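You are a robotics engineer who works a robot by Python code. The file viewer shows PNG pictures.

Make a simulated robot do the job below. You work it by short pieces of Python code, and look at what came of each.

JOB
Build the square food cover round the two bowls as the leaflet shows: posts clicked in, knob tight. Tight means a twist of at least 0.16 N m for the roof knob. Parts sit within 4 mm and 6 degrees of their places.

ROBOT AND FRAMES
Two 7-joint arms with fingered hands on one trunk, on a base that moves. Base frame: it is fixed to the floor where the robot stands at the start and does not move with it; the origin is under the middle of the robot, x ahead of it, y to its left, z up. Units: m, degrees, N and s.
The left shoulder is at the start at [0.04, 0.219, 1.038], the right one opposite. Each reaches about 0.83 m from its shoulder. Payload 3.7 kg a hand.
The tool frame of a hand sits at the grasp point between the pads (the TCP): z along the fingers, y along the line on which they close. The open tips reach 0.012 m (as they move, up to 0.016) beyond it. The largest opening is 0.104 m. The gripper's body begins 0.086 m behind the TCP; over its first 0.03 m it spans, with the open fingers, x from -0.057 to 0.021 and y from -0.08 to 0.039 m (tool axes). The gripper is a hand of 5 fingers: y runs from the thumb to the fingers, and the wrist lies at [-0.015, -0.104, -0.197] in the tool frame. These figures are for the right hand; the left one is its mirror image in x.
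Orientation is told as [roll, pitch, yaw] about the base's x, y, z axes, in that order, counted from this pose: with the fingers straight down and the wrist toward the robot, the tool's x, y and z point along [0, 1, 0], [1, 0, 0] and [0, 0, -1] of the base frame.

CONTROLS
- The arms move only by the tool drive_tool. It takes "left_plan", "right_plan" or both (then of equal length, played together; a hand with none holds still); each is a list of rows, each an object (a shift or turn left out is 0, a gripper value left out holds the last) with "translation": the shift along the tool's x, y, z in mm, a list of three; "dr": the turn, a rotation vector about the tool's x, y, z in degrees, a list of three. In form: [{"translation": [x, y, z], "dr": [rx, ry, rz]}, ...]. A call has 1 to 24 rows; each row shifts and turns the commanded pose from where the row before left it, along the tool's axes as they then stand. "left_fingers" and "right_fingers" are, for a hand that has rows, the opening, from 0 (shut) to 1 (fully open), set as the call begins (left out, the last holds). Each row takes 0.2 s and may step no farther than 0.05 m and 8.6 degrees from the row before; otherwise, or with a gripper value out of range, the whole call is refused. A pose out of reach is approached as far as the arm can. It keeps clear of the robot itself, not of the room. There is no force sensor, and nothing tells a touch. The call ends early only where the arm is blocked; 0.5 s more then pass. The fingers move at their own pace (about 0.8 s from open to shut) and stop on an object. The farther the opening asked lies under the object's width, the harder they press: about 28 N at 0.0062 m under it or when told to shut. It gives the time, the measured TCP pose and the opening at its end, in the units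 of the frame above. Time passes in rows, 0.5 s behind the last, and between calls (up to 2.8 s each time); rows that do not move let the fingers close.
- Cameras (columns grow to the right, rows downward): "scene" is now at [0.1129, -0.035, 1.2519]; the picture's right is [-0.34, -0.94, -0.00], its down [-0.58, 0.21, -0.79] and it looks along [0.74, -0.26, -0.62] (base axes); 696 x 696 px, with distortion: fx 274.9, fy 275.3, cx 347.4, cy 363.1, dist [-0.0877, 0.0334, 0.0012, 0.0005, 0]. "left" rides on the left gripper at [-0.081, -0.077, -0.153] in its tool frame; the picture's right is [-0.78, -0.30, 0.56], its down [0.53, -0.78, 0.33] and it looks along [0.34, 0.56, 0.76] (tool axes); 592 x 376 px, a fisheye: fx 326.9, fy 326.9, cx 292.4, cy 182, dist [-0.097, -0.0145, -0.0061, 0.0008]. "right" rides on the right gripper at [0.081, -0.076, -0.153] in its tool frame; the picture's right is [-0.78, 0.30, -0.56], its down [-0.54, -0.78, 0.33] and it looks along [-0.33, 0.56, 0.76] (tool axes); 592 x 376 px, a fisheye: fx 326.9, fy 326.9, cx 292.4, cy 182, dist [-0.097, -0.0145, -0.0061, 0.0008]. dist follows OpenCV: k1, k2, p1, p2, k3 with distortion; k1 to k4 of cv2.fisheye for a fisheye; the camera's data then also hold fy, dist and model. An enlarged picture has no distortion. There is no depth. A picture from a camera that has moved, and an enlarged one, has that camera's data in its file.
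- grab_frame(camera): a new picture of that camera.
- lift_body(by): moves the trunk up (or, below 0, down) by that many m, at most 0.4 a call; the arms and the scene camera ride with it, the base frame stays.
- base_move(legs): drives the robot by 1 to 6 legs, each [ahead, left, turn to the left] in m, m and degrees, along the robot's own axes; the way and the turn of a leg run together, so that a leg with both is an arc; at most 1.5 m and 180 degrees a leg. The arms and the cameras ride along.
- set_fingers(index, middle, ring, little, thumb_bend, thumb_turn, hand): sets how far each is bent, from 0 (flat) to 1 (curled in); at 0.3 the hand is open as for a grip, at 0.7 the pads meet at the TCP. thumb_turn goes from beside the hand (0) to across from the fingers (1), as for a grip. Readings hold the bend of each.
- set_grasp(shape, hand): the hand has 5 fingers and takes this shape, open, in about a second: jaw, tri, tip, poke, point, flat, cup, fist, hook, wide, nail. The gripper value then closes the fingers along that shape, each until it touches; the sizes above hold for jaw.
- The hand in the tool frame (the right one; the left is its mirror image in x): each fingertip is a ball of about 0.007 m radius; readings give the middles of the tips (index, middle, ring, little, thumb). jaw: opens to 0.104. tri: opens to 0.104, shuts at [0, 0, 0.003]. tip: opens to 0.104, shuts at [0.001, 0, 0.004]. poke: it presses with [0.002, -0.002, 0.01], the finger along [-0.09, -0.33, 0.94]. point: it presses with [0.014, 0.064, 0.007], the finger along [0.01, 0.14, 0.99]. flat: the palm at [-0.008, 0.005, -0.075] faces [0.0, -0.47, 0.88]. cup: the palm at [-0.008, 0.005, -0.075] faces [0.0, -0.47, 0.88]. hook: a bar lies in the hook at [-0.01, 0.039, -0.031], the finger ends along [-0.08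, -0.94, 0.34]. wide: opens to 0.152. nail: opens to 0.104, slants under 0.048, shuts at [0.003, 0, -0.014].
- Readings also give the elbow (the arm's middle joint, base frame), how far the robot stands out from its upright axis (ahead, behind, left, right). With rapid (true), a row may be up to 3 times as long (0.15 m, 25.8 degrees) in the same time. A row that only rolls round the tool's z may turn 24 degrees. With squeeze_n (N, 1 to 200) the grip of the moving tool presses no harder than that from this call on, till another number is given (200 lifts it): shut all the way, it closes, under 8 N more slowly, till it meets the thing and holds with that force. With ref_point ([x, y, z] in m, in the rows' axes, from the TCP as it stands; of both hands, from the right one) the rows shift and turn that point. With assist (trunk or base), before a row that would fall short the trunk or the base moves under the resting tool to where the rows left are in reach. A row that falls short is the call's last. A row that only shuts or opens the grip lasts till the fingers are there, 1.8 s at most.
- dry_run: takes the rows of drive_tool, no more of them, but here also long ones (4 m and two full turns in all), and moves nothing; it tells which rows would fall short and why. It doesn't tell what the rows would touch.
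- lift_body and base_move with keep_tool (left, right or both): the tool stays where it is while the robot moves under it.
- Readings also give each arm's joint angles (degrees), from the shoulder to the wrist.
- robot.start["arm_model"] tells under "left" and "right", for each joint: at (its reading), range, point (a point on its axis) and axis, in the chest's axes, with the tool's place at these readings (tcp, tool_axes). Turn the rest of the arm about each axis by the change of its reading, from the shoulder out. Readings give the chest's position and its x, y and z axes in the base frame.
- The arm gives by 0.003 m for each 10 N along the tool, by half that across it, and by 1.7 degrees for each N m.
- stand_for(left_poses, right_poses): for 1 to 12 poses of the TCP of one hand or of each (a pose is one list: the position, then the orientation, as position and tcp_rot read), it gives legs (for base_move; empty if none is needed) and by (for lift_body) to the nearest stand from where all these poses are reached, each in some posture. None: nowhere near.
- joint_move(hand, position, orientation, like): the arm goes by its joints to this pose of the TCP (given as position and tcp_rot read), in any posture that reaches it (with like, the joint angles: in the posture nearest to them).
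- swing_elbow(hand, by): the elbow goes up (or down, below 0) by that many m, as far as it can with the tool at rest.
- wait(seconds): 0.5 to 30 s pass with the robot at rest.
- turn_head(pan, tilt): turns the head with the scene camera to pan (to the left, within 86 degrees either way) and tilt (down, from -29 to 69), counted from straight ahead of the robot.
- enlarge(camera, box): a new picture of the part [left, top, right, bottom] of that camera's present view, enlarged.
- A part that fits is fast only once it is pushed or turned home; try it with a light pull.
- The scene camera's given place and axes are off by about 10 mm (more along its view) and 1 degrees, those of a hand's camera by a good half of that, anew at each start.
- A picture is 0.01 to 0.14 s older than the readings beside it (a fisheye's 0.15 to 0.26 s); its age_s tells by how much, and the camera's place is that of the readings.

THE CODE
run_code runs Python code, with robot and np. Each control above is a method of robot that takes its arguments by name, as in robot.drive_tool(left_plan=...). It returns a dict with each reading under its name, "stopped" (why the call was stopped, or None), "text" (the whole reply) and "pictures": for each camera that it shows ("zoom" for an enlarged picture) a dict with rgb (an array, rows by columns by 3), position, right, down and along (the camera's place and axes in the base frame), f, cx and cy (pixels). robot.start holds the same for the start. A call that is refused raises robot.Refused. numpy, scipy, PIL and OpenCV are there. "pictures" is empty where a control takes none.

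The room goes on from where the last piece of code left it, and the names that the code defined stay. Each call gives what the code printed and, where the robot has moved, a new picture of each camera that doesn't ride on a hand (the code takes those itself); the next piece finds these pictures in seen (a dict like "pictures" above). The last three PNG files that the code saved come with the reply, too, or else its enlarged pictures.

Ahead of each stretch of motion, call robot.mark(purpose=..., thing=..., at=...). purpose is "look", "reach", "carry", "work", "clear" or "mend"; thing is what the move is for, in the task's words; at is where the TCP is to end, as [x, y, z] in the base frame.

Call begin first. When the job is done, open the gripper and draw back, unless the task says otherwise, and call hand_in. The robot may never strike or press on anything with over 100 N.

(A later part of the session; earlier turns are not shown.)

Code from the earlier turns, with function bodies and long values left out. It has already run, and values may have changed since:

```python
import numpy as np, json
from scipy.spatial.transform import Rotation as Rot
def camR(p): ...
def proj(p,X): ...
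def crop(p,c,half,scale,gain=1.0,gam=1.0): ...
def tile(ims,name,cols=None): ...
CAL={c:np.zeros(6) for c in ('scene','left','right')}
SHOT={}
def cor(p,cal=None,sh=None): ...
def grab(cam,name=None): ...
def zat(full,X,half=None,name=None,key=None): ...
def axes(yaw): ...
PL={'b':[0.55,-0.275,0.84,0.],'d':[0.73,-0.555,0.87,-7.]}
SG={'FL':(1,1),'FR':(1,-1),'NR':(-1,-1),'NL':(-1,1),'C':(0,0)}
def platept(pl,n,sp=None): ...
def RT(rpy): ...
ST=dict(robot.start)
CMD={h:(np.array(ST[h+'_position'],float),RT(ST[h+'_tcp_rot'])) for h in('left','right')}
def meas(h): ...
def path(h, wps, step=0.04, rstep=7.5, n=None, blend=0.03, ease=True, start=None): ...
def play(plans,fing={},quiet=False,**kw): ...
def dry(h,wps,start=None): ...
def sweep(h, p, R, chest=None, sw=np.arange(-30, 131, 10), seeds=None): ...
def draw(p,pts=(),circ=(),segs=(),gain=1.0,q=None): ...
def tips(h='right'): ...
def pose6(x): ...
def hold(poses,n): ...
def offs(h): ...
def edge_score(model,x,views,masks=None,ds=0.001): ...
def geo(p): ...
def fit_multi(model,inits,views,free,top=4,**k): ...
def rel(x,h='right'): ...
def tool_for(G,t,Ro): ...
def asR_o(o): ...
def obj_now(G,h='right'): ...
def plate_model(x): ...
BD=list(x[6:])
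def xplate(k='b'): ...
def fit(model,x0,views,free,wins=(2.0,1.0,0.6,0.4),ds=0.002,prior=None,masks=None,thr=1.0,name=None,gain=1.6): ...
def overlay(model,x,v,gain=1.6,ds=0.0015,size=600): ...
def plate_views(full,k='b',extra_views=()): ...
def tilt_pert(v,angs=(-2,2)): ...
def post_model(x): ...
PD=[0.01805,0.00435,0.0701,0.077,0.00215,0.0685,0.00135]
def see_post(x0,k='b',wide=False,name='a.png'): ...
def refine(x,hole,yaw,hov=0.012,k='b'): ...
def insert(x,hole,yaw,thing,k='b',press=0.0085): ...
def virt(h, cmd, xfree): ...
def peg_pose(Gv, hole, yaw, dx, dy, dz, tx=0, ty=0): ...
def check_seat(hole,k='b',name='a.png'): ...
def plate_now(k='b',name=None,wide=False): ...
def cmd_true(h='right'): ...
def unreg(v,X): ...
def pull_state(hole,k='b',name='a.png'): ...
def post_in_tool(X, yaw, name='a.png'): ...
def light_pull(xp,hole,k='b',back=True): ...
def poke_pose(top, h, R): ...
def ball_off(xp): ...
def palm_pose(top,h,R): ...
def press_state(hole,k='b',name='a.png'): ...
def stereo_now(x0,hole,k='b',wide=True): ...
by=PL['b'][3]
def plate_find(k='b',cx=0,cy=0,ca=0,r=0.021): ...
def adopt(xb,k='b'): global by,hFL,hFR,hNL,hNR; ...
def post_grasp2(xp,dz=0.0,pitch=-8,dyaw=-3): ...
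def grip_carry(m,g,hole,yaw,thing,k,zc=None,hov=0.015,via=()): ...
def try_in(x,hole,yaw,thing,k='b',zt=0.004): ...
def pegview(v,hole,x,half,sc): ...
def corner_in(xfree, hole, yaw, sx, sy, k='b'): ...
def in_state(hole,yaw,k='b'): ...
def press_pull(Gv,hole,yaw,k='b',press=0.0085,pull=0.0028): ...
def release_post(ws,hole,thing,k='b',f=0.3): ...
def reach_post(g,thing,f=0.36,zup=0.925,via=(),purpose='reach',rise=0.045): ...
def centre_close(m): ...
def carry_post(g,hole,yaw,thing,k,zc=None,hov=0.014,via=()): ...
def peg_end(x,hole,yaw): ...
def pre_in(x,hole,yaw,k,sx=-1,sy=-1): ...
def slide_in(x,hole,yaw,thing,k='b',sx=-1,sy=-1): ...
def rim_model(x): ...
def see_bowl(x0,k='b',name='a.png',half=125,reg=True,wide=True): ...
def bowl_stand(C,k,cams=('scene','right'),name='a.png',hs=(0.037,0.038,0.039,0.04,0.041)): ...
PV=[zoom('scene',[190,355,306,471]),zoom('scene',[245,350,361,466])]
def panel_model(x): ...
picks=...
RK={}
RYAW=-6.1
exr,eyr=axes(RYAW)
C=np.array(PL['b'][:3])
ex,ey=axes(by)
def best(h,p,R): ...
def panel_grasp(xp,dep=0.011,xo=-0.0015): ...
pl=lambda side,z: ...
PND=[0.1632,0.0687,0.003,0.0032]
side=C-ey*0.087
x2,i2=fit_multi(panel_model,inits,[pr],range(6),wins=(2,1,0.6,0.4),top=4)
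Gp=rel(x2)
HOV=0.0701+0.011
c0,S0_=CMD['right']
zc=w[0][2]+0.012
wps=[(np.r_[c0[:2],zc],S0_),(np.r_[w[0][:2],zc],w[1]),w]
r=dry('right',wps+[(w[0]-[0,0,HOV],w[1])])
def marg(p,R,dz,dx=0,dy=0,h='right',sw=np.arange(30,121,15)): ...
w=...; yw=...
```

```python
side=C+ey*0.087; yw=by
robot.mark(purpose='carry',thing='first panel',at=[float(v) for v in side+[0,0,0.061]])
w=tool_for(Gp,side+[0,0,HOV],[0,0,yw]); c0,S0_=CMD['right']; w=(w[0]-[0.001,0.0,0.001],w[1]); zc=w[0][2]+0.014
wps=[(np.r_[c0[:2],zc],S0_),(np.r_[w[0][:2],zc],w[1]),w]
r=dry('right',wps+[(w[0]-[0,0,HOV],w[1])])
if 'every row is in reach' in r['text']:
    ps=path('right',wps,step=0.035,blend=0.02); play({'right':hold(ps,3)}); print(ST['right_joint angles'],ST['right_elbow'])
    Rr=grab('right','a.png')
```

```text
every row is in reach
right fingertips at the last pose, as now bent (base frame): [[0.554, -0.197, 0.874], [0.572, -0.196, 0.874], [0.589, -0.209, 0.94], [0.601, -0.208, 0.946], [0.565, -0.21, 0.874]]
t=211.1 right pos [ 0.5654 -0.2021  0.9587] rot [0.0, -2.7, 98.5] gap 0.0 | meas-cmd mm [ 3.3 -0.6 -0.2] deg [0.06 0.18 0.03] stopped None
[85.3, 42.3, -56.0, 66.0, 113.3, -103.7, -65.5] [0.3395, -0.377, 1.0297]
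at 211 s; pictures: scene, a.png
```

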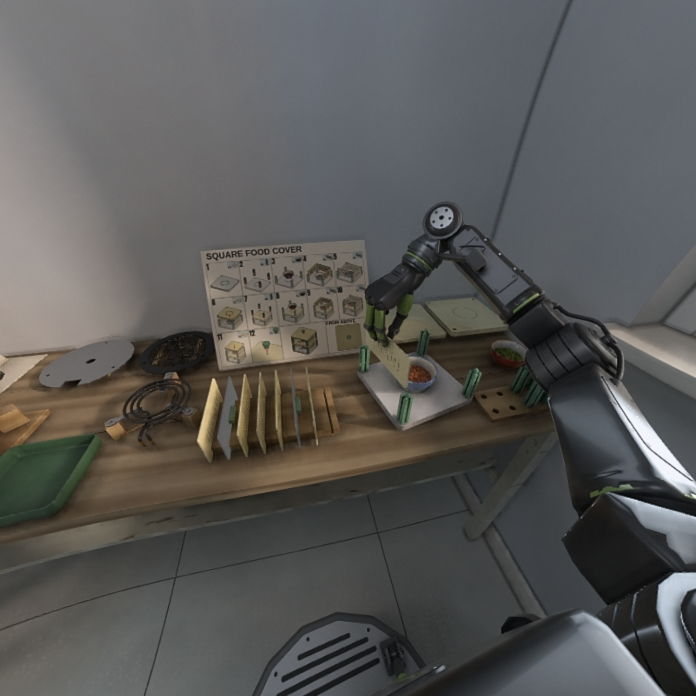

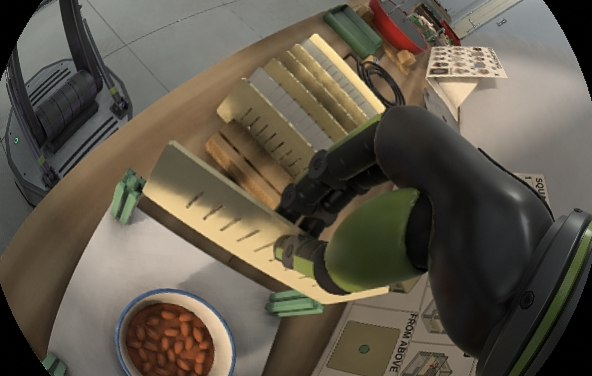

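```python
POSTY={'b':{'FR':-0.7,'FL':0.9,'NL':-0.5,'NR':-0.7},'d':{}}
_FM={}
def frame_for(k,names=('FL','FR','NL','NR'),extra_boxes=()):
    key=(k,tuple(names))
    _,_,E,B=plate_model(np.r_[np.zeros(6),BD[:4],0,0]); E=[e for e in E if np.linalg.norm(e[0]-e[1])>0.02]; B=list(B)
    _,_,Ep,Bp=post_model(np.r_[np.zeros(6),PD])
    for n in names:
        s=SG[n]; o=np.array([s[0]*BD[0]/2,s[1]*BD[0]/2,0]); Rz=asR_o([0,0,POSTY[k].get(n,0)])
        E+=[(Rz@a+o,Rz@b+o) for a,b in Ep]; B+=[(tuple(np.array(lo)+o),tuple(np.array(hi)+o)) for lo,hi in Bp]
    B+=[((-0.04,-0.04,0),(0.04,0.04,0.04))]+list(extra_boxes)
    return lambda x:(*pose6(x),E,B)
SIDES={'left':('NL','FL',(0,1)),'right':('NR','FR',(0,-1)),'back':('FL','FR',(1,0)),'front':('NL','NR',(-1,0))}
INS={'b':[],'d':[]}
def side_pt(k,s):
    ex,ey=axes(PL[k][3]); u=SIDES[s][2]; return np.array(PL[k][:3])+BD[0]/2*(u[0]*ex+u[1]*ey)
def panel_boxes(k):
    out=[]
    for s in INS[k]:
        if s=='front': continue
        u=np.array(SIDES[s][2])*BD[0]/2; h=np.array([0.0015 if u[0] else 0.0816,0.0015 if u[1] else 0.0816]); out.append(((*(u-h),0),(*(u+h),0.0687)))
    return out
def visible(full,X,mg=8):
    q=cor(full); u,v=proj(q,X); H,W=full['rgb'].shape[:2]; return (X-q['position'])@q['along']>0.03 and mg<u<W-mg and mg<v<H-mg
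def reg_frame(full,k,s,name=None):
    fm=frame_for(k,extra_boxes=panel_boxes(k)); V=[]
    for n in list(SIDES[s][:2])+[n for n in('FL','FR','NL','NR') if n not in SIDES[s][:2]]:
        X=platept(PL[k],n)+[0,0,0.05]
        if visible(full,X): V.append(zat(full,X,None if full['cam']=='scene' else 60))
    SHOT.pop(full['shot'],None); x0=xplate(k)[:6]
    if full['cam']=='scene': inits=[x0]
    else: inits=[x0+np.r_[dx,dy,dz,0,0,0] for dx in np.arange(-.004,.0041,.002) for dy in np.arange(-.004,.0041,.002) for dz in (-.002,0,.002)]
    pri=lambda z:np.concatenate([(z[:3]-x0[:3])/0.003*0.5,(z[3:6]-x0[3:6])/0.15*0.5])
    x,info=fit_multi(fm,inits,V,range(6),wins=(1.5,1,0.6,0.4),top=3,prior=pri)
    Ra,ta=pose6(x); Rb,tb=pose6(x0); dR=Rb@Ra.T; v=V[0]; q=cor(v); Rn=dR@camR(q); pn=dR@(q['position']-ta)+tb; R=camR(v)
    SHOT[v['shot']]=np.concatenate([Rot.from_matrix(R.T@Rn).as_rotvec(),R.T@(pn-v['position'])])-CAL[v['cam']]
    print('reg',v['cam'],'seen-ref mm',((ta-tb)*1e3).round(1),'deg',(x[3:6]-x0[3:6]).round(2),info['med'],info['score'],info['n'])
    if name: tile([overlay(fm,x0,v,1.2,size=450) for v in V],name)
    return V
def panel_rel(x,k,s,yw):
    Rz=asR_o([0,0,yw]); Ro,t=pose6(x); c=side_pt(k,s)
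    P=[Rz.T@(t+Ro@[e*PND[0]/2,0,0]-c)-[e*PND[0]/2,0,0] for e in(-1,1)]; a=Rot.from_matrix(Rz.T@Ro).as_euler('xyz',degrees=True)
    print('ends (along, across, height) mm',(P[0]*1e3).round(2),(P[1]*1e3).round(2),'tilt,pitch,yaw',a.round(2)); return P,a
def see_panel(x0,k,s,yw,wide=True,name='a.png',regname=None):
    S=grab('scene'); Rr=grab('right'); Vs=reg_frame(S,k,s); Vr=reg_frame(Rr,k,s,regname)
    x0=np.r_[x0[:6],PND]; Ro,t=pose6(x0); mid=t+[0,0,0.03]; ends=[t+Ro@[e*0.075,0,0.015] for e in(-1,1)]
    ps=[zat(S,mid)]; pr=[zat(Rr,mid,140)]+[zat(Rr,X,55) for X in ends if visible(Rr,X)]
    xr=obj_in(Rr,x0); rg=np.arange(-.003,.0031,.0015) if wide else (0,)
    inits=[np.r_[xr[:3]+Ro@[dx,dy,0],xr[3:6]+[a*abs(Ro[0,0]),a*abs(Ro[1,0]),b],PND] for dx in rg for dy in rg for a in ((-2,0,2) if wide else (0,)) for b in ((-1,0,1) if wide else (0,))]
    x1,i1=fit_multi(panel_model,inits,pr,range(6),wins=(1.5,1,0.6,0.4),top=3); print('right',i1['med'],i1['score'],end=' '); panel_rel(x1,k,s,yw)
    x2,i2=fit_multi(panel_model,[x1+np.r_[d,np.zeros(7)] for d in np.r_[np.zeros((1,3)),np.eye(3)*.0015,-np.eye(3)*.0015]],ps,range(6),wins=(1.5,1,0.6,0.4),top=3); print('scene',i2['med'],i2['score'],end=' '); panel_rel(x2,k,s,yw)
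    x,i3=fit_multi(panel_model,[x1,x2,(x1+x2)/2],ps+ps+pr,range(6),wins=(1.5,1,0.6,0.4),top=3); print('both ',i3['med'],i3['score'],end=' '); panel_rel(x,k,s,yw)
    if name: tile([overlay(panel_model,x,v,1.2,size=500) for v in ps+pr],name,2)
    return x,(x1,x2,ps,pr)
def obj_in(v,x):
    # a pose known in the robot's own frame, moved into the frame this picture was registered to
    a=cor(v); b=cor(v,sh=np.zeros(6)); dR=camR(a)@camR(b).T; Ro,t=pose6(x)
    return np.r_[dR@(t-b['position'])+a['position'],Rot.from_matrix(dR@Ro).as_euler('xyz',degrees=True)]
x,vv=see_panel(obj_now(Gp),'b','left',by,regname='b.png')
```

```text
reg scene seen-ref mm [-0.2  0.3  0.2] deg [-0.02 -0.    0.05] 0.188 0.392 [1305, 883, 974, 956]
reg right seen-ref mm [-3.3  3.9 -0.4] deg [-0.18  0.03  0.12] 0.182 0.129 [416, 309]
right 0.051 0.452 ends (along, across, height) mm [ 4.27 -4.78 80.39] [ 4.27 -5.87 80.73] tilt,pitch,yaw [-0.26 -0.12 -0.38]
scene 0.072 0.516 ends (along, across, height) mm [-7.79  7.   92.56] [-7.87  3.49 89.25] tilt,pitch,yaw [ 0.3   1.16 -1.23]
both  0.073 0.3 ends (along, across, height) mm [ 4.32 -4.57 80.  ] [ 4.31 -5.87 80.58] tilt,pitch,yaw [-0.3  -0.2  -0.46]
at 211 s; pictures: b.png, a.png
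```

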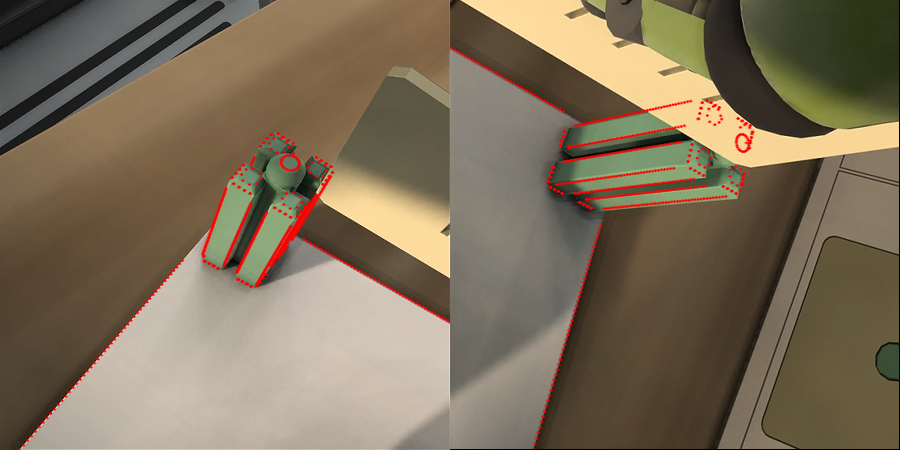

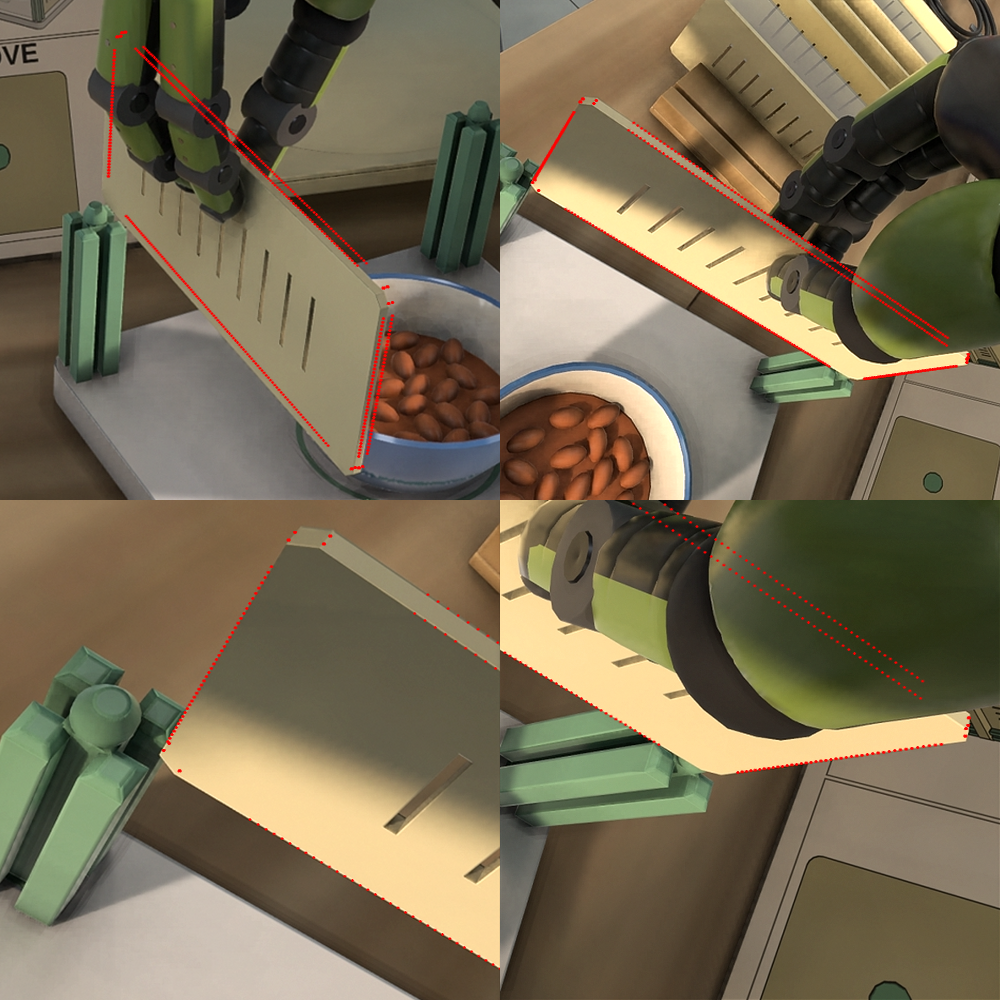

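```python
x1,x2,ps,pr=vv; cam=cor(pr[0])['position']; inits=[]
for sc in np.arange(0.995,1.031,0.0025):
    z=x1.copy(); z[:3]=cam+(z[:3]-cam)*sc; z[6:]*=sc; inits.append(z); print(round(sc,4),round(edge_score(panel_model,z,ps),3),end='; ')
x,info=fit_multi(panel_model,inits,ps+ps+pr,range(10),wins=(1.0,0.6,0.4),top=5); print(x,info); PND0=PND; PND=list(x[6:]); panel_rel(x,'b','left',by)
tile([overlay(panel_model,x,v,1.2,size=600) for v in ps+pr],'a.png',2)
```

```text
0.995 0.116; 0.9975 0.12; 1.0 0.119; 1.0025 0.115; 1.005 0.133; 1.0075 0.177; 1.01 0.29; 1.0125 0.417; 1.015 0.487; 1.0175 0.452; 1.02 0.353; 1.0225 0.289; 1.025 0.245; 1.0275 0.231; 1.03 0.229; [ 0.5657 -0.2056  0.8966 -0.5994  0.1164  5.621   0.1657  0.0691  0.0032  0.0029] {'med': 0.093, 'n': [383, 383, 349, 122, 109], 'sd': array([0.    , 0.    , 0.0001, 0.0363, 0.0266, 0.0134, 0.0001, 0.0001, 0.    , 0.    ]), 'score': 0.503}
ends (along, across, height) mm [ 5.28 -3.26 78.2 ] [ 5.28 -4.7  77.86] tilt,pitch,yaw [-0.6   0.12 -0.5 ]
at 211 s; pictures: a.png
```

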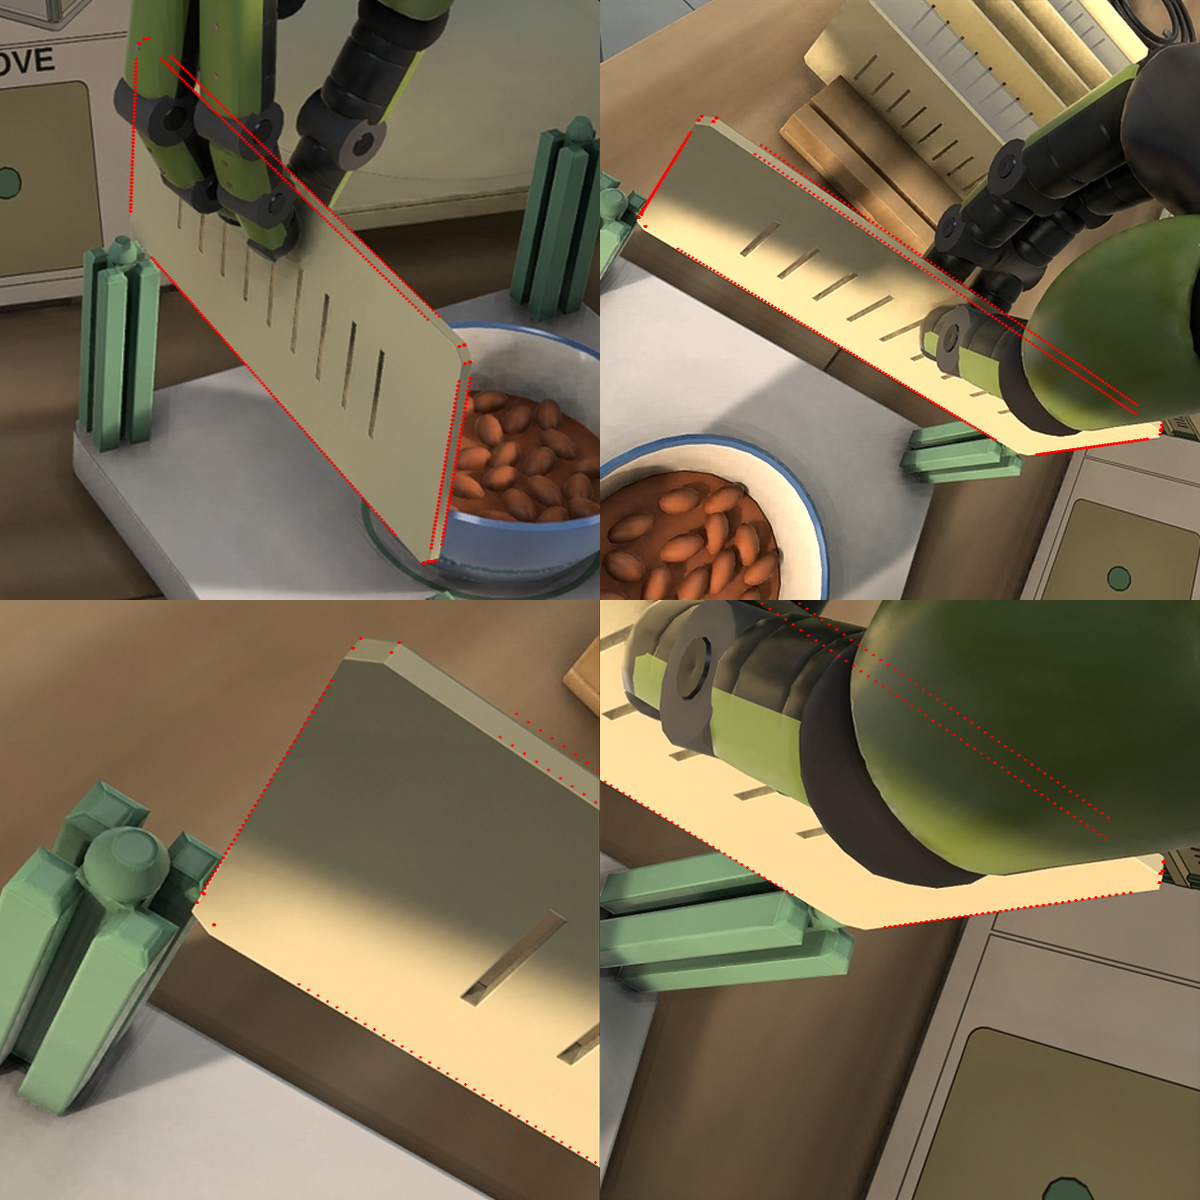

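```python
PND=[0.1655,0.0696,0.003,0.003]
def panel_to(x,k,s,yw,h,n_hold=2):
    Gv=virt('right',CMD['right'],x); c=side_pt(k,s); hx=x[2]-c[2]
    w0=tool_for(Gv,c+[0,0,max(h,min(hx,0.079))],[0,0,yw]); w=tool_for(Gv,c+[0,0,h],[0,0,yw])
    play({'right':hold(path('right',[w0],step=0.006,rstep=2)+[w],n_hold)})
    return see_panel(obj_now(Gp),k,s,yw)
z=x1.copy(); z[:3]=cam+(z[:3]-cam)*1.014; Gp=rel(np.r_[unreg(pr[0],z[:3]),z[3:6]])
xm=(x[:6]+z[:6])/2
x,vv=panel_to(xm,'b','left',by,0.0745)
```

```text
t=212.4 right pos [ 0.5587 -0.2002  0.9567] rot [-0.1, -3.1, 98.9] gap 0.0 | meas-cmd mm [ 2.3 -1.7  1.2] deg [ 0.04  0.1  -0.02] stopped None
reg scene seen-ref mm [-0.3  0.2  0.3] deg [0.01 0.   0.04] 0.187 0.384 [1281, 848, 952, 955]
reg right seen-ref mm [-3.5  4.3  0.3] deg [-0.11 -0.13  0.04] 0.235 0.109 [263, 336]
right 0.093 0.429 ends (along, across, height) mm [-0.21 -0.96 74.11] [-0.23  0.89 73.27] tilt,pitch,yaw [-0.04  0.29  0.64]
scene 0.072 0.532 ends (along, across, height) mm [ 2.1  -2.94 72.04] [ 2.09 -0.81 72.8 ] tilt,pitch,yaw [-0.4  -0.26  0.74]
both  0.123 0.436 ends (along, across, height) mm [-0.33 -0.89 74.04] [-0.34  0.66 73.7 ] tilt,pitch,yaw [-0.06  0.12  0.54]
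at 212 s; pictures: scene, a.png
```

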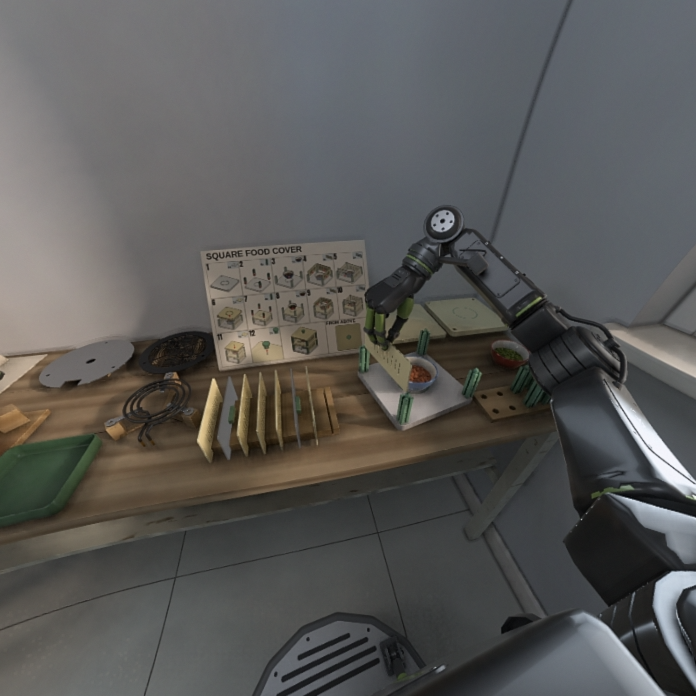

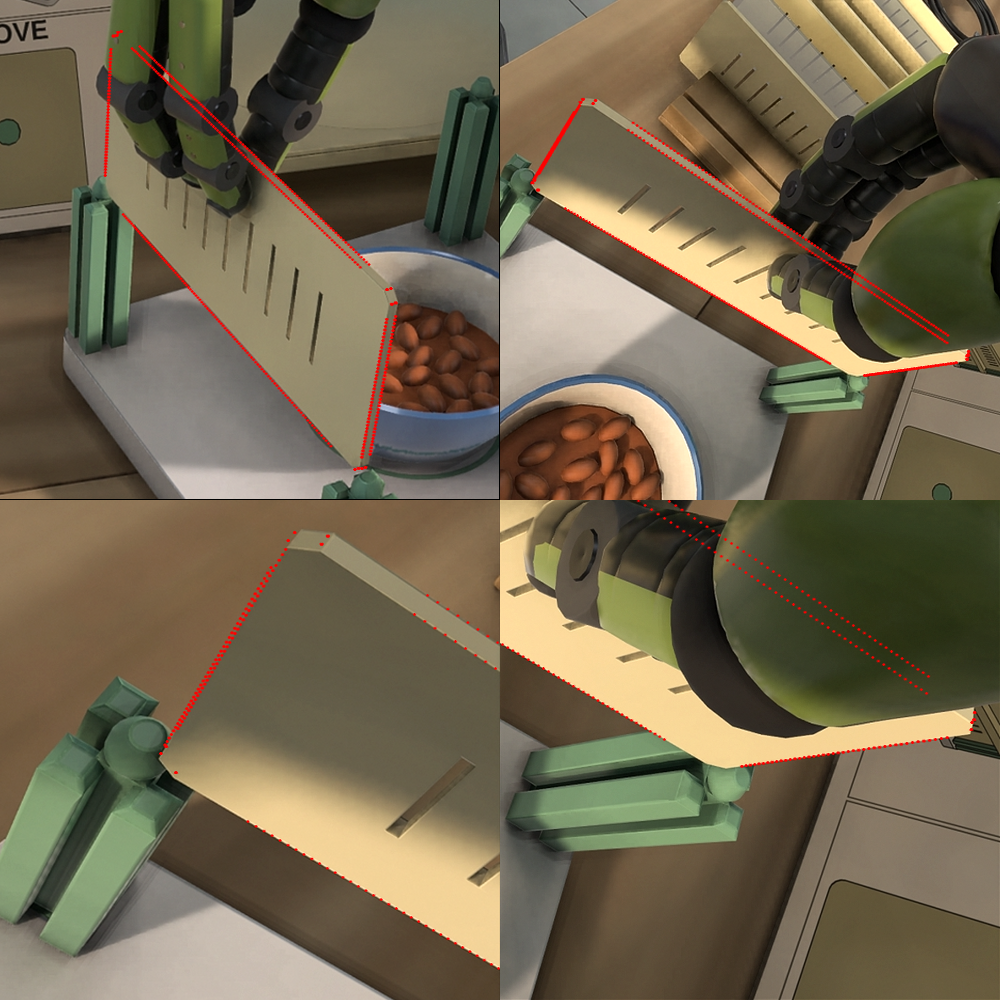

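```python
def panel_enter(x,k,s,yw,thing,h=0.062):
    Gv=virt('right',CMD['right'],x); c=side_pt(k,s); o0=offs('right')[0].copy()
    robot.mark(purpose='work',thing=thing,at=[float(v) for v in tool_for(Gv,c,[0,0,yw])[0]])
    hs=[0.073,0.0705,0.068,0.065,h]
    play({'right':[tool_for(Gv,c+[0,0,z],[0,0,yw]) for z in hs]}); g=offs('right')[0]-o0; print('give',(g*1e3).round(1))
    x,vv=see_panel(np.r_[obj_now(Gp)],k,s,yw,name='a.png'); return Gv,x,vv
xm=x.copy(); xm[5]-=0.1
Gv,x,vv=panel_enter(xm,'b','left',by,'first panel')
```

```text
t=213.9 right pos [ 0.559  -0.1989  0.9436] rot [-0.1, -3.2, 98.3] gap 0.0 | meas-cmd mm [ 2.4 -0.5 -0.1] deg [ 0.06  0.23 -0.18] stopped None
give [ 0.1  1.2 -1.2]
reg scene seen-ref mm [-0.3  0.1  0.2] deg [-0.02 -0.04  0.08] 0.189 0.379 [1274, 839, 937, 946]
reg right seen-ref mm [-4.1  5.  -0.5] deg [ 0.13 -0.14  0.01] 0.176 0.102 [252, 273]
right 0.095 0.436 ends (along, across, height) mm [ 0.78 -0.29 62.42] [ 0.77  1.11 61.43] tilt,pitch,yaw [-0.17  0.34  0.49]
scene 0.079 0.462 ends (along, across, height) mm [ 1.89 -2.13 60.9 ] [ 1.88 -0.96 61.62] tilt,pitch,yaw [-0.56 -0.25  0.41]
both  0.211 0.386 ends (along, across, height) mm [ 0.86 -1.35 63.11] [ 0.84  1.03 62.12] tilt,pitch,yaw [-0.4   0.34  0.82]
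at 214 s; pictures: scene, a.png
```

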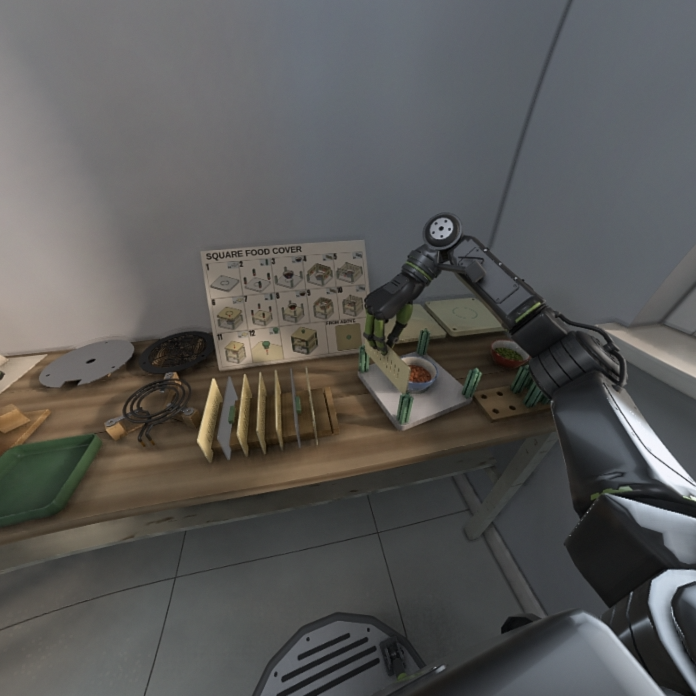

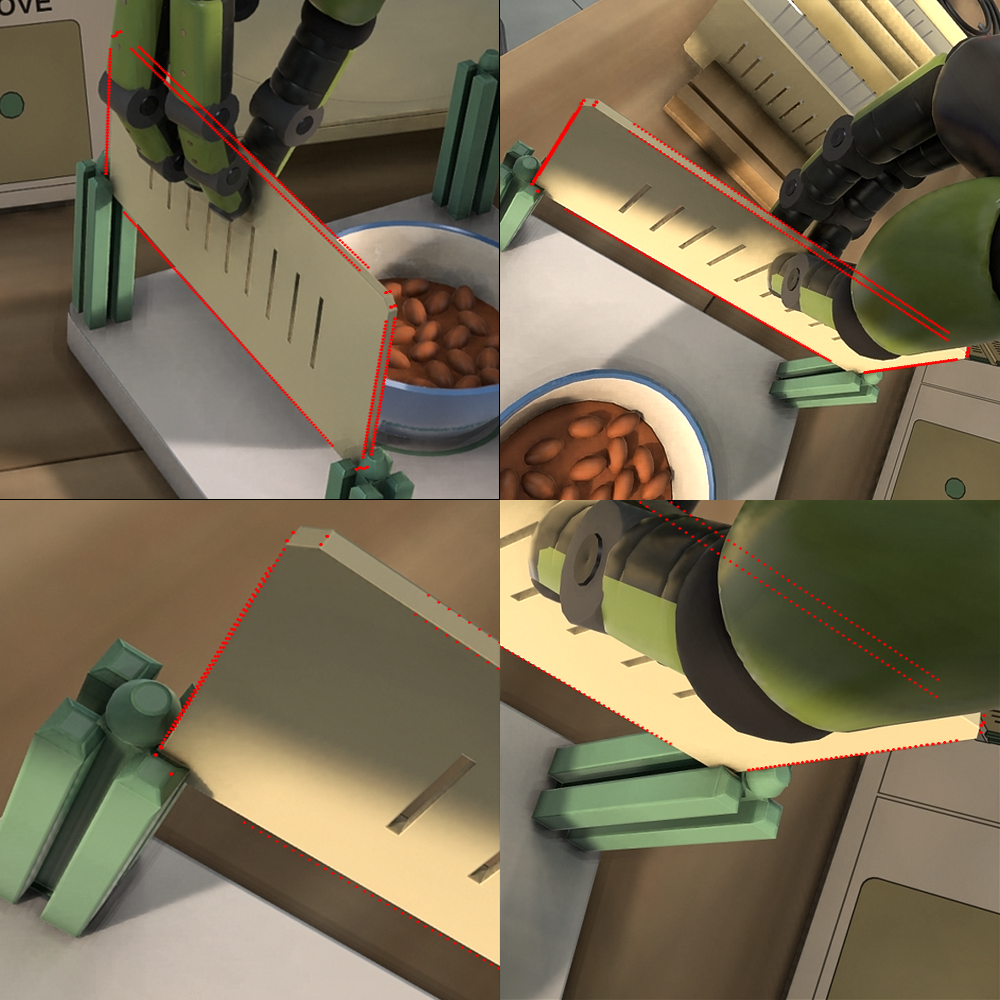

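```python
def top_check(k,s,yw,h0=0.0,name='a.png'):
    S=grab('scene'); V=reg_frame(S,k,s); c=side_pt(k,s); ps=zat(S,c+[0,0,0.04])
    inits=[np.r_[c+[0,0,dz],0,0,yw,PND] for dz in np.arange(-0.001,h0+0.008,0.001)]
    x,info=fit_multi(panel_model,inits,[ps],range(6),wins=(1,0.6,0.4),top=3,prior=lambda z:np.r_[(z[:2]-c[:2])/0.0004,z[3]/0.3,z[4]/0.3,(z[5]-yw)/0.3]); print(info['med'],info['score'],end=' '); panel_rel(x,k,s,yw)
    if name: tile([overlay(panel_model,x,ps,1.3),crop(ps,(348,348),348,600/696,1.3)],name)
    return x
def panel_down(Gv,k,s,yw,hend=0.0):
    c=side_pt(k,s); o0=offs('right')[0].copy()
    play({'right':path('right',[tool_for(Gv,c+[0,0,hend],[0,0,yw])],step=0.01)},{'right':0.0},squeeze_n=5); print('give',((offs('right')[0]-o0)*1e3).round(1))
    return top_check(k,s,yw)
x=panel_down(Gv,'b','left',by); xb=plate_now()
```

```text
t=216.4 right pos [ 0.5593 -0.1997  0.8821] rot [-0.1, -3.2, 98.3] gap 0.0 | meas-cmd mm [ 2.7 -1.3  0.4] deg [ 0.06  0.23 -0.18] stopped None
give [ 0.3 -0.8  0.5]
reg scene seen-ref mm [-0.  -0.2 -0. ] deg [ 0.18 -0.09  0.2 ] 0.218 0.358 [1237, 802, 938, 923]
0.135 0.305 ends (along, across, height) mm [-0.16 -0.57  1.77] [-0.17  0.34  1.86] tilt,pitch,yaw [ 0.02 -0.03  0.32]
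plate moved [0.  0.4] -0.1 0.124 0.393
at 216 s; pictures: scene, a.png
```

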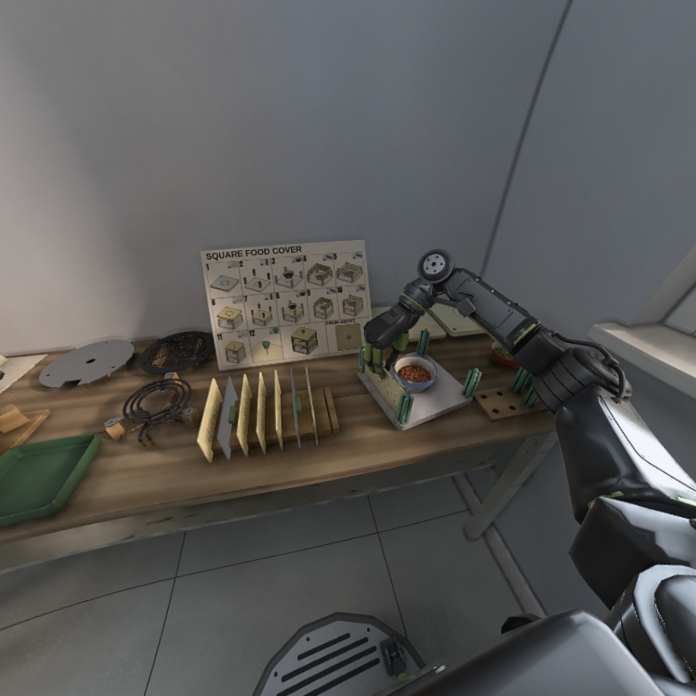

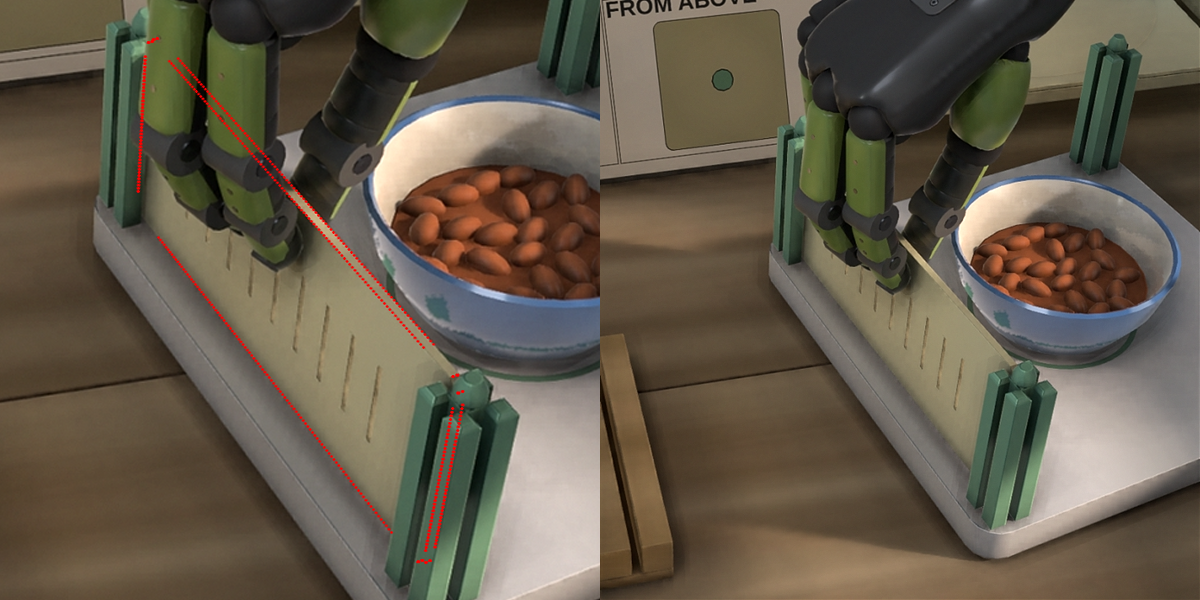

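```python
def panel_release(k,s,yw,thing,dz,f=0.115):
    c0,S0_=CMD['right']; c1=c0+[0,0,-dz]
    play({'right':[(c1,S0_)]*2},quiet=True)
    robot.mark(purpose='clear',thing=thing,at=[float(v) for v in c1+[0,0,0.04]])
    play({'right':[(c1,S0_)]*2},{'right':f}); t=ST['right_fingertips']; print(t[0],t[1],t[4]); INS[k].append(s)
    return top_check(k,s,yw)
x=panel_release('b','left',by,'first panel',0.002)
def panel_grasp(xp,dep=0.011,lean=0,yo=0.0,xo=0.0):
    R=asR_o([0,0,xp[5]])@asR_o([0,-lean,0])@RT([0,0,90]); mid=np.array(xp[:3])+[0,0,PND[1]-dep]
    return mid-R@np.array([xo,yo,0.0038]),R
for i in (6,5,4,3,2,1,0):
    v=PV[picks[i][0]]; x0=np.r_[np.array([0.5820,0.1536,0.803])-eyr*0.03315*i,0,0,RYAW,PND]
    x,info=fit(panel_model,x0,[v],[0,1,5],wins=(0.8,0.5,0.35)); print(i,x[:6],((x[:3]-x0[:3])*1e3).round(1),info['med']); RK[i]=x0
for lean in (15,22,30):
    for z,dz in ((0,0),(0.095,0),(0.18,0.07)):
        g=panel_grasp(np.r_[side_pt('b','right')+[0,0,z],0,0,by+2.5],lean=lean); print(lean,z,marg(g[0],g[1],dz))
    g=panel_grasp(RK[6],lean=lean); print(' rack',marg(g[0],g[1],0))
```

```text
t=219.0 right pos [ 0.5585 -0.1996  0.8792] rot [-0.1, -3.2, 98.3] gap 0.0107 | meas-cmd mm [ 1.9 -1.2 -0.5] deg [ 0.06  0.23 -0.18] stopped None
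[0.0094, 0.0135, 0.0042] [-0.009, 0.0126, 0.0037] [0.0008, -0.0144, 0.0028]
reg scene seen-ref mm [-0.1 -0.  -0.1] deg [-0.03 -0.07  0.11] 0.165 0.363 [1185, 710, 917, 952]
0.121 0.247 ends (along, across, height) mm [-0.26 -0.62 -0.82] [-0.26 -0.14 -0.42] tilt,pitch,yaw [-0.15 -0.14  0.17]
6 [ 0.5608 -0.0439  0.803   0.      0.     -6.0967] [-0.1  0.3  0. ] 0.058
5 [ 0.5643 -0.0109  0.803   0.      0.     -6.1092] [-0.1  0.3  0. ] 0.138
4 [ 0.5682  0.0221  0.803   0.      0.     -6.1339] [0.3 0.4 0. ] 0.123
3 [ 0.5714  0.055   0.803   0.      0.     -6.1149] [-0.   0.3  0. ] 0.075
2 [ 0.575   0.088   0.803   0.      0.     -6.1201] [0.  0.3 0. ] 0.086
1 [ 0.5784  0.1209  0.803   0.      0.     -6.1167] [-0.1  0.3  0. ] 0.115
0 [ 0.5823  0.1539  0.803   0.      0.     -6.1282] [0.3 0.3 0. ] 0.149
15 0 d=0.558 30:-1(j6) 45:6(j6) 60:13(j6) 75:20(j6) 90:26(j6) 105:19(j5) 120:5(j5)
15 0.095 d=0.572 30:-6(j6) 45:1(j6) 60:7(j6) 75:13(j6) 90:18(j6) 105:15(j5) 120:2(j5)
15 0.18 d=0.576 30:-7(j6) 45:-0(j6) 60:6(j6) 75:11(j6) 90:16(j6) 105:15(j5) 120:1(j5)
 rack d=0.421 30:16(j6) 45:27(j6) 60:39(j6) 75:44(j4) 90:44(j4) 105:37(j3) 120:19(j3)
22 0 d=0.540 30:3(j6) 45:11(j6) 60:19(j6) 75:27(j6) 90:31(j5) 105:18(j5) 120:2(j3)
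22 0.095 d=0.554 30:-2(j6) 45:6(j6) 60:13(j6) 75:20(j6) 90:25(j6) 105:13(j5) 120:-2(j3)
22 0.18 d=0.557 30:-2(j6) 45:5(j6) 60:12(j6) 75:18(j6) 90:24(j6) 105:13(j5) 120:-2(j3)
 rack d=0.398 30:19(j6) 45:30(j6) 60:38(j4) 75:38(j4) 90:38(j4) 105:37(j3) 120:18(j3)
30 0 d=0.521 30:8(j6) 45:17(j6) 60:26(j6) 75:34(j6) 90:30(j5) 105:15(j5) 120:-4(j3)
30 0.095 d=0.533 30:4(j6) 45:12(j6) 60:20(j6) 75:28(j6) 90:25(j5) 105:11(j5) 120:-9(j3)
30 0.18 d=0.537 30:3(j6) 45:11(j6) 60:19(j6) 75:26(j6) 90:24(j5) 105:10(j5) 120:-10(j3)
 rack d=0.372 30:22(j6) 45:31(j4) 60:31(j4) 75:31(j4) 90:31(j4) 105:31(j4) 120:17(j3)
at 219 s; pictures: scene, a.png
```

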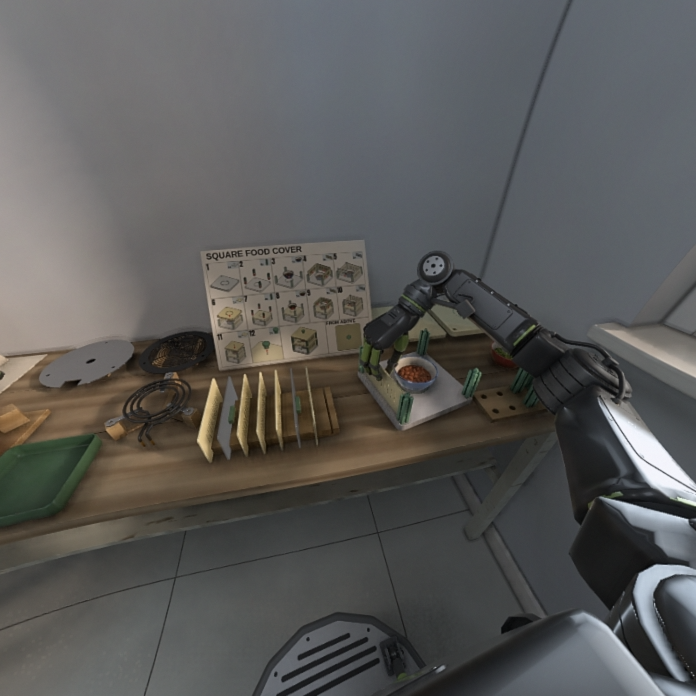

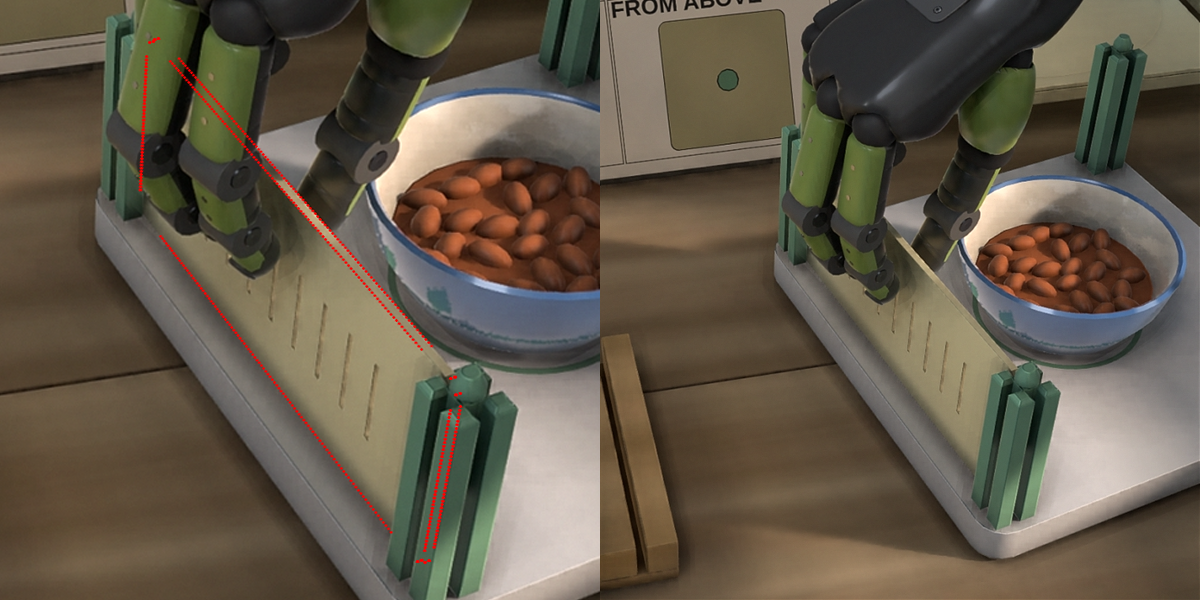

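```python
def reach_panel(i,thing,lean=0,dep=0.011,yo=0.0015,f=0.115,zup=0.915,via=(),rise=0.03):
    w=panel_grasp(RK[i],dep,lean,yo); w=(w[0]+[-0.003,0.0015,0.0],w[1]); c0,S0_=CMD['right']
    robot.mark(purpose='reach',thing=thing,at=[float(v) for v in w[0]])
    wps=[(np.r_[c0[:2],max(zup,c0[2]+rise)],S0_)]+list(via)+[(np.r_[w[0][:2],zup],w[1]),(w[0]+[0,0,0.026],w[1])]
    ps=path('right',wps,step=0.04,rstep=8,blend=0.02); play({'right':hold(ps,3)},{'right':f},squeeze_n=10)
    return look_rack(i)
def look_rack(i):
    S=grab('scene'); Rr=grab('right'); top=RK[i][:3]+[0,0,0.06]
    ps=zat(S,top); V=[zat(Rr,top-exr*0.03,110),zat(Rr,top-exr*0.075-[0,0,0.02],60)]
    inits=[RK[i]+np.r_[dx,dy,dz,np.zeros(7)] for dx in np.arange(-.007,.0021,.0015) for dy in np.arange(0,.0091,.001) for dz in (-.002,0,.002)]
    x1,info=fit_multi(panel_model,inits,V,[0,1,2,5],wins=(1.5,1,0.6,0.4),top=4,prior=lambda z:[(z[2]-RK[i][2]+0.001)/0.001]); print('hand-scene',((x1[:3]-RK[i][:3])*1e3).round(1),round(x1[5],2),info['med'],info['score'])
    t=ST['right_fingertips']; p,R=meas('right'); n=eyr; fc=((t[0][1]+t[1][1])/2+t[4][1])/2
    a=(x1[:3]-p)@n*1e3-3.2; b=(RK[i][:3]-p)@n*1e3+1.0-fc*1e3; print('panel to the finger side by: hand cam',round(a,1),'readings',round(b,1),'tips',t[0],t[1],t[4])
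    tp=tips(); tile([crop({'rgb':draw(ps,[],[(t,.007) for t in tp],gain=1.5)},(348,300),200,1.5),overlay(panel_model,x1,V[0],1.1)],'a.png'); return a,b
ab=reach_panel(6,'second panel',lean=20,dep=0.012)
```

```text
t=221.1 right pos [ 0.5576 -0.0448  0.8903] rot [-20.0, -0.2, 84.0] gap 0.0106 | meas-cmd mm [ 1.2 -0.8  0.1] deg [ 0.2  -0.02  0.1 ] stopped None
hand-scene [-4.9  5.2 -0.6] -6.03 0.114 0.403
panel to the finger side by: hand cam 2.4 readings 2.6 tips [0.0094, 0.0135, 0.0042] [-0.009, 0.0126, 0.0037] [0.0008, -0.0144, 0.0028]
at 221 s; pictures: scene, a.png
```

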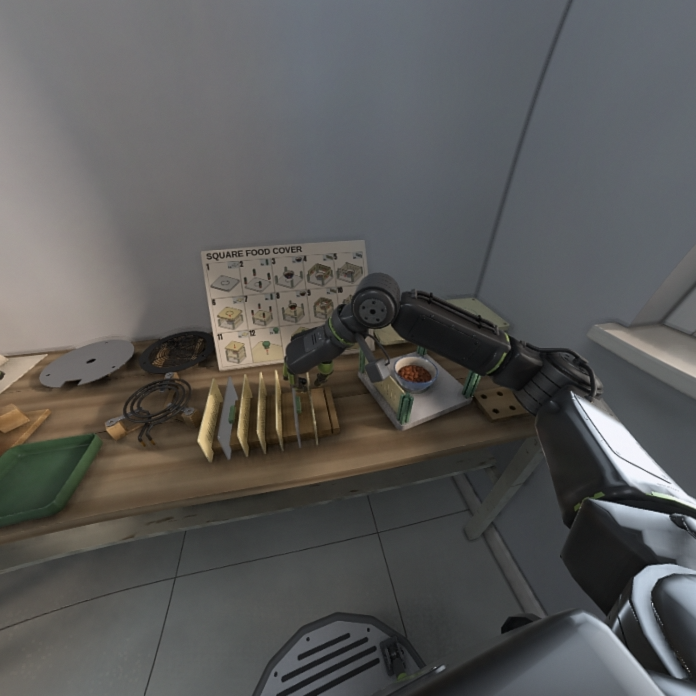

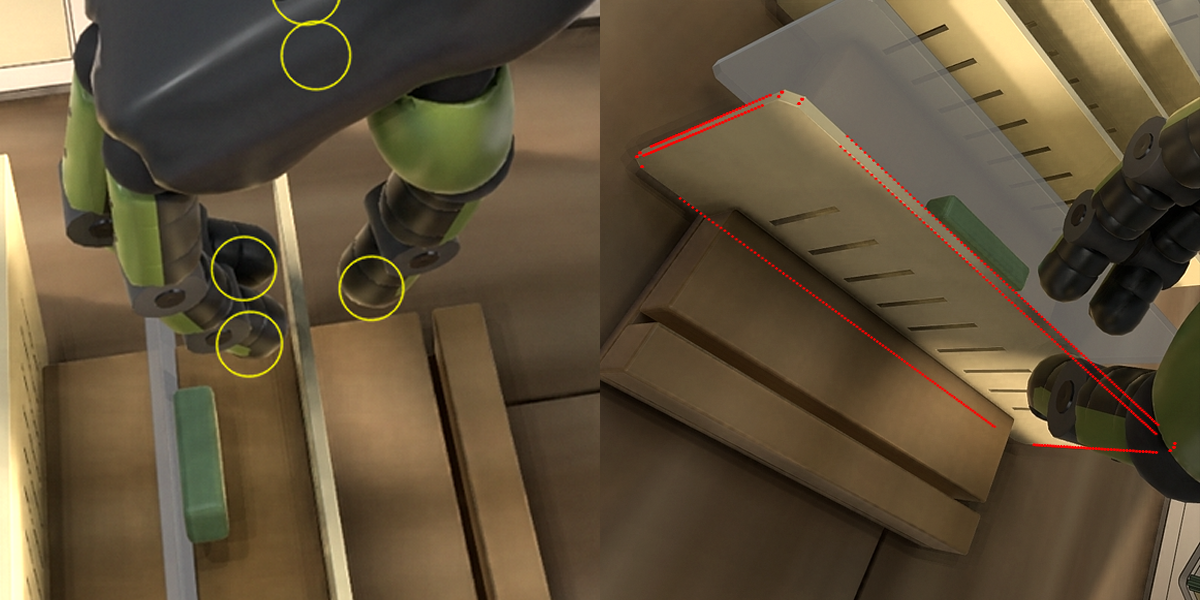

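```python
def grip_panel(i,ab,keep=0.0012):
    d=np.mean(ab)*1e-3; c0,S0_=CMD['right']; c1=c0+eyr*(d-keep)
    ps=path('right',[(c1+[0,0,-0.006],S0_),(c1+[0,0,-0.026],S0_)],step=0.009,blend=0.002)
    o0=offs('right')[0].copy(); play({'right':ps},quiet=True); g=offs('right')[0]-o0; print('give',(g*1e3).round(1))
    if g[2]>0.0028: return False
    play({'right':[(ps[-1][0]+eyr*keep,S0_)]*2},{'right':0.0},squeeze_n=10); t=ST['right_fingertips']; print(t[0],t[1],t[4]); return True
def carry_panel(i,k,s,yw,thing,hov=0.086,via=(),dtilt=-2.5,dyaw=-2.0):
    p,R=meas('right'); x=RK[i][:6].copy(); x[1]=p[1]+(x[0]-p[0])*np.tan(np.radians(RYAW))+0.055*np.radians(dtilt); x[3]=dtilt; x[5]+=dyaw; x[0]-=0.001
    G=rel(x); c=side_pt(k,s); w=tool_for(G,c+[0,0,hov],[0,0,yw]); w=(w[0]-[0.002,-0.001,0],w[1]); c0,S0_=CMD['right']
    robot.mark(purpose='carry',thing=thing,at=[float(v) for v in tool_for(G,c,[0,0,yw])[0]])
    zc=w[0][2]+0.01; up=path('right',[(c0+[0,0,0.02],S0_)],step=0.008,ease=False)
    wps=[(np.r_[c0[:2],zc],S0_)]+[(np.r_[v[0][:2],zc],v[1]) for v in via]+[(np.r_[w[0][:2],zc],w[1]),w]
    r=dry('right',wps+[(w[0]-[0,0,hov],w[1])])
    if 'every row is in reach' not in r['text']: return None
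    play({'right':hold(up+path('right',wps,start=up[-1],step=0.04,rstep=7.5,blend=0.02),3)}); print(ST['right_joint angles'],ST['right_elbow'])
    return G
def inhand(G,name='b.png'):
    Rr=grab('right'); x0=np.r_[obj_now(G),PND]; Ro,t=pose6(x0); pr=[zat(Rr,t+[0,0,0.03],140)]; inits=[]
    for dx in (-.004,-.002,0,.002,.004):
      for dz in (-.004,-.002,0,.002):
        for dy in (0,.002,.004):
          for a in (-3,-1.5,0,1.5,3):
            for b in (-3,-1.5,0,1.5,3):
                g=t+Ro@[0,0,0.058]; R2=Ro@asR_o([a,0,b]); inits.append(np.r_[g+Ro@[dx,dy,dz]-R2@[0,0,0.058],Rot.from_matrix(R2).as_euler('xyz',degrees=True),PND])
    x,info=fit_multi(panel_model,inits,pr,range(6),wins=(2,1.5,1,0.6,0.4),top=5,name=name); print('in hand',info['med'],info['score'],x[:6]); return rel(x)
if grip_panel(6,ab):
    G=carry_panel(6,'b','right',by,'second panel')
    if G is not None: Gp=inhand(G); x,vv=see_panel(obj_now(Gp),'b','right',by,regname='c.png')
```

```text
give [ 1.3 -1.  -0.1]
t=223.3 right pos [ 0.5585 -0.0426  0.8634] rot [-20.0, -0.2, 84.1] gap 0.0003 | meas-cmd mm [ 1.8 -1.1 -0.8] deg [ 0.2  -0.02  0.2 ] stopped None
[0.0095, 0.0067, 0.0048] [-0.0089, 0.007, 0.004] [-0.0002, -0.0067, 0.0033]
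every row is in reach
right fingertips at the last pose, as now bent (base frame): [[0.569, -0.369, 0.872], [0.586, -0.367, 0.879], [0.583, -0.385, 0.94], [0.591, -0.385, 0.949], [0.579, -0.382, 0.875]]
t=227.6 right pos [ 0.578  -0.3751  0.964 ] rot [-20.0, -2.9, 98.1] gap 0.0003 | meas-cmd mm [ 3.1 -0.5 -1. ] deg [ 0.19  0.12 -0.22] stopped None
[85.5, 57.0, -52.5, 54.1, 111.9, -103.8, -97.5] [0.2761, -0.4373, 1.0337]
in hand 0.112 0.65 [ 0.5762 -0.372   0.9063  1.5738  0.8404  5.2382]
reg scene seen-ref mm [-0.1 -0.  -0.2] deg [-0.04 -0.05  0.11] 0.151 0.404 [948, 924, 858, 1259]
reg right seen-ref mm [-0.6  4.5  1.2] deg [ 0.25 -0.03  0.18] 0.112 0.154 [609, 382, 238, 439]
right 0.088 0.384 ends (along, across, height) mm [-2.04  0.86 88.06] [-2.08 -2.35 85.75] tilt,pitch,yaw [ 1.3   0.8  -1.11]
scene 0.032 0.75 ends (along, across, height) mm [ 0.33 -1.46 87.06] [ 0.3  -4.1  85.68] tilt,pitch,yaw [ 1.08  0.48 -0.91]
both  0.141 0.48 ends (along, across, height) mm [-1.73  1.12 89.01] [-1.79 -2.69 86.87] tilt,pitch,yaw [ 0.76  0.74 -1.32]
at 228 s; pictures: scene, b.png, c.png, a.png
```

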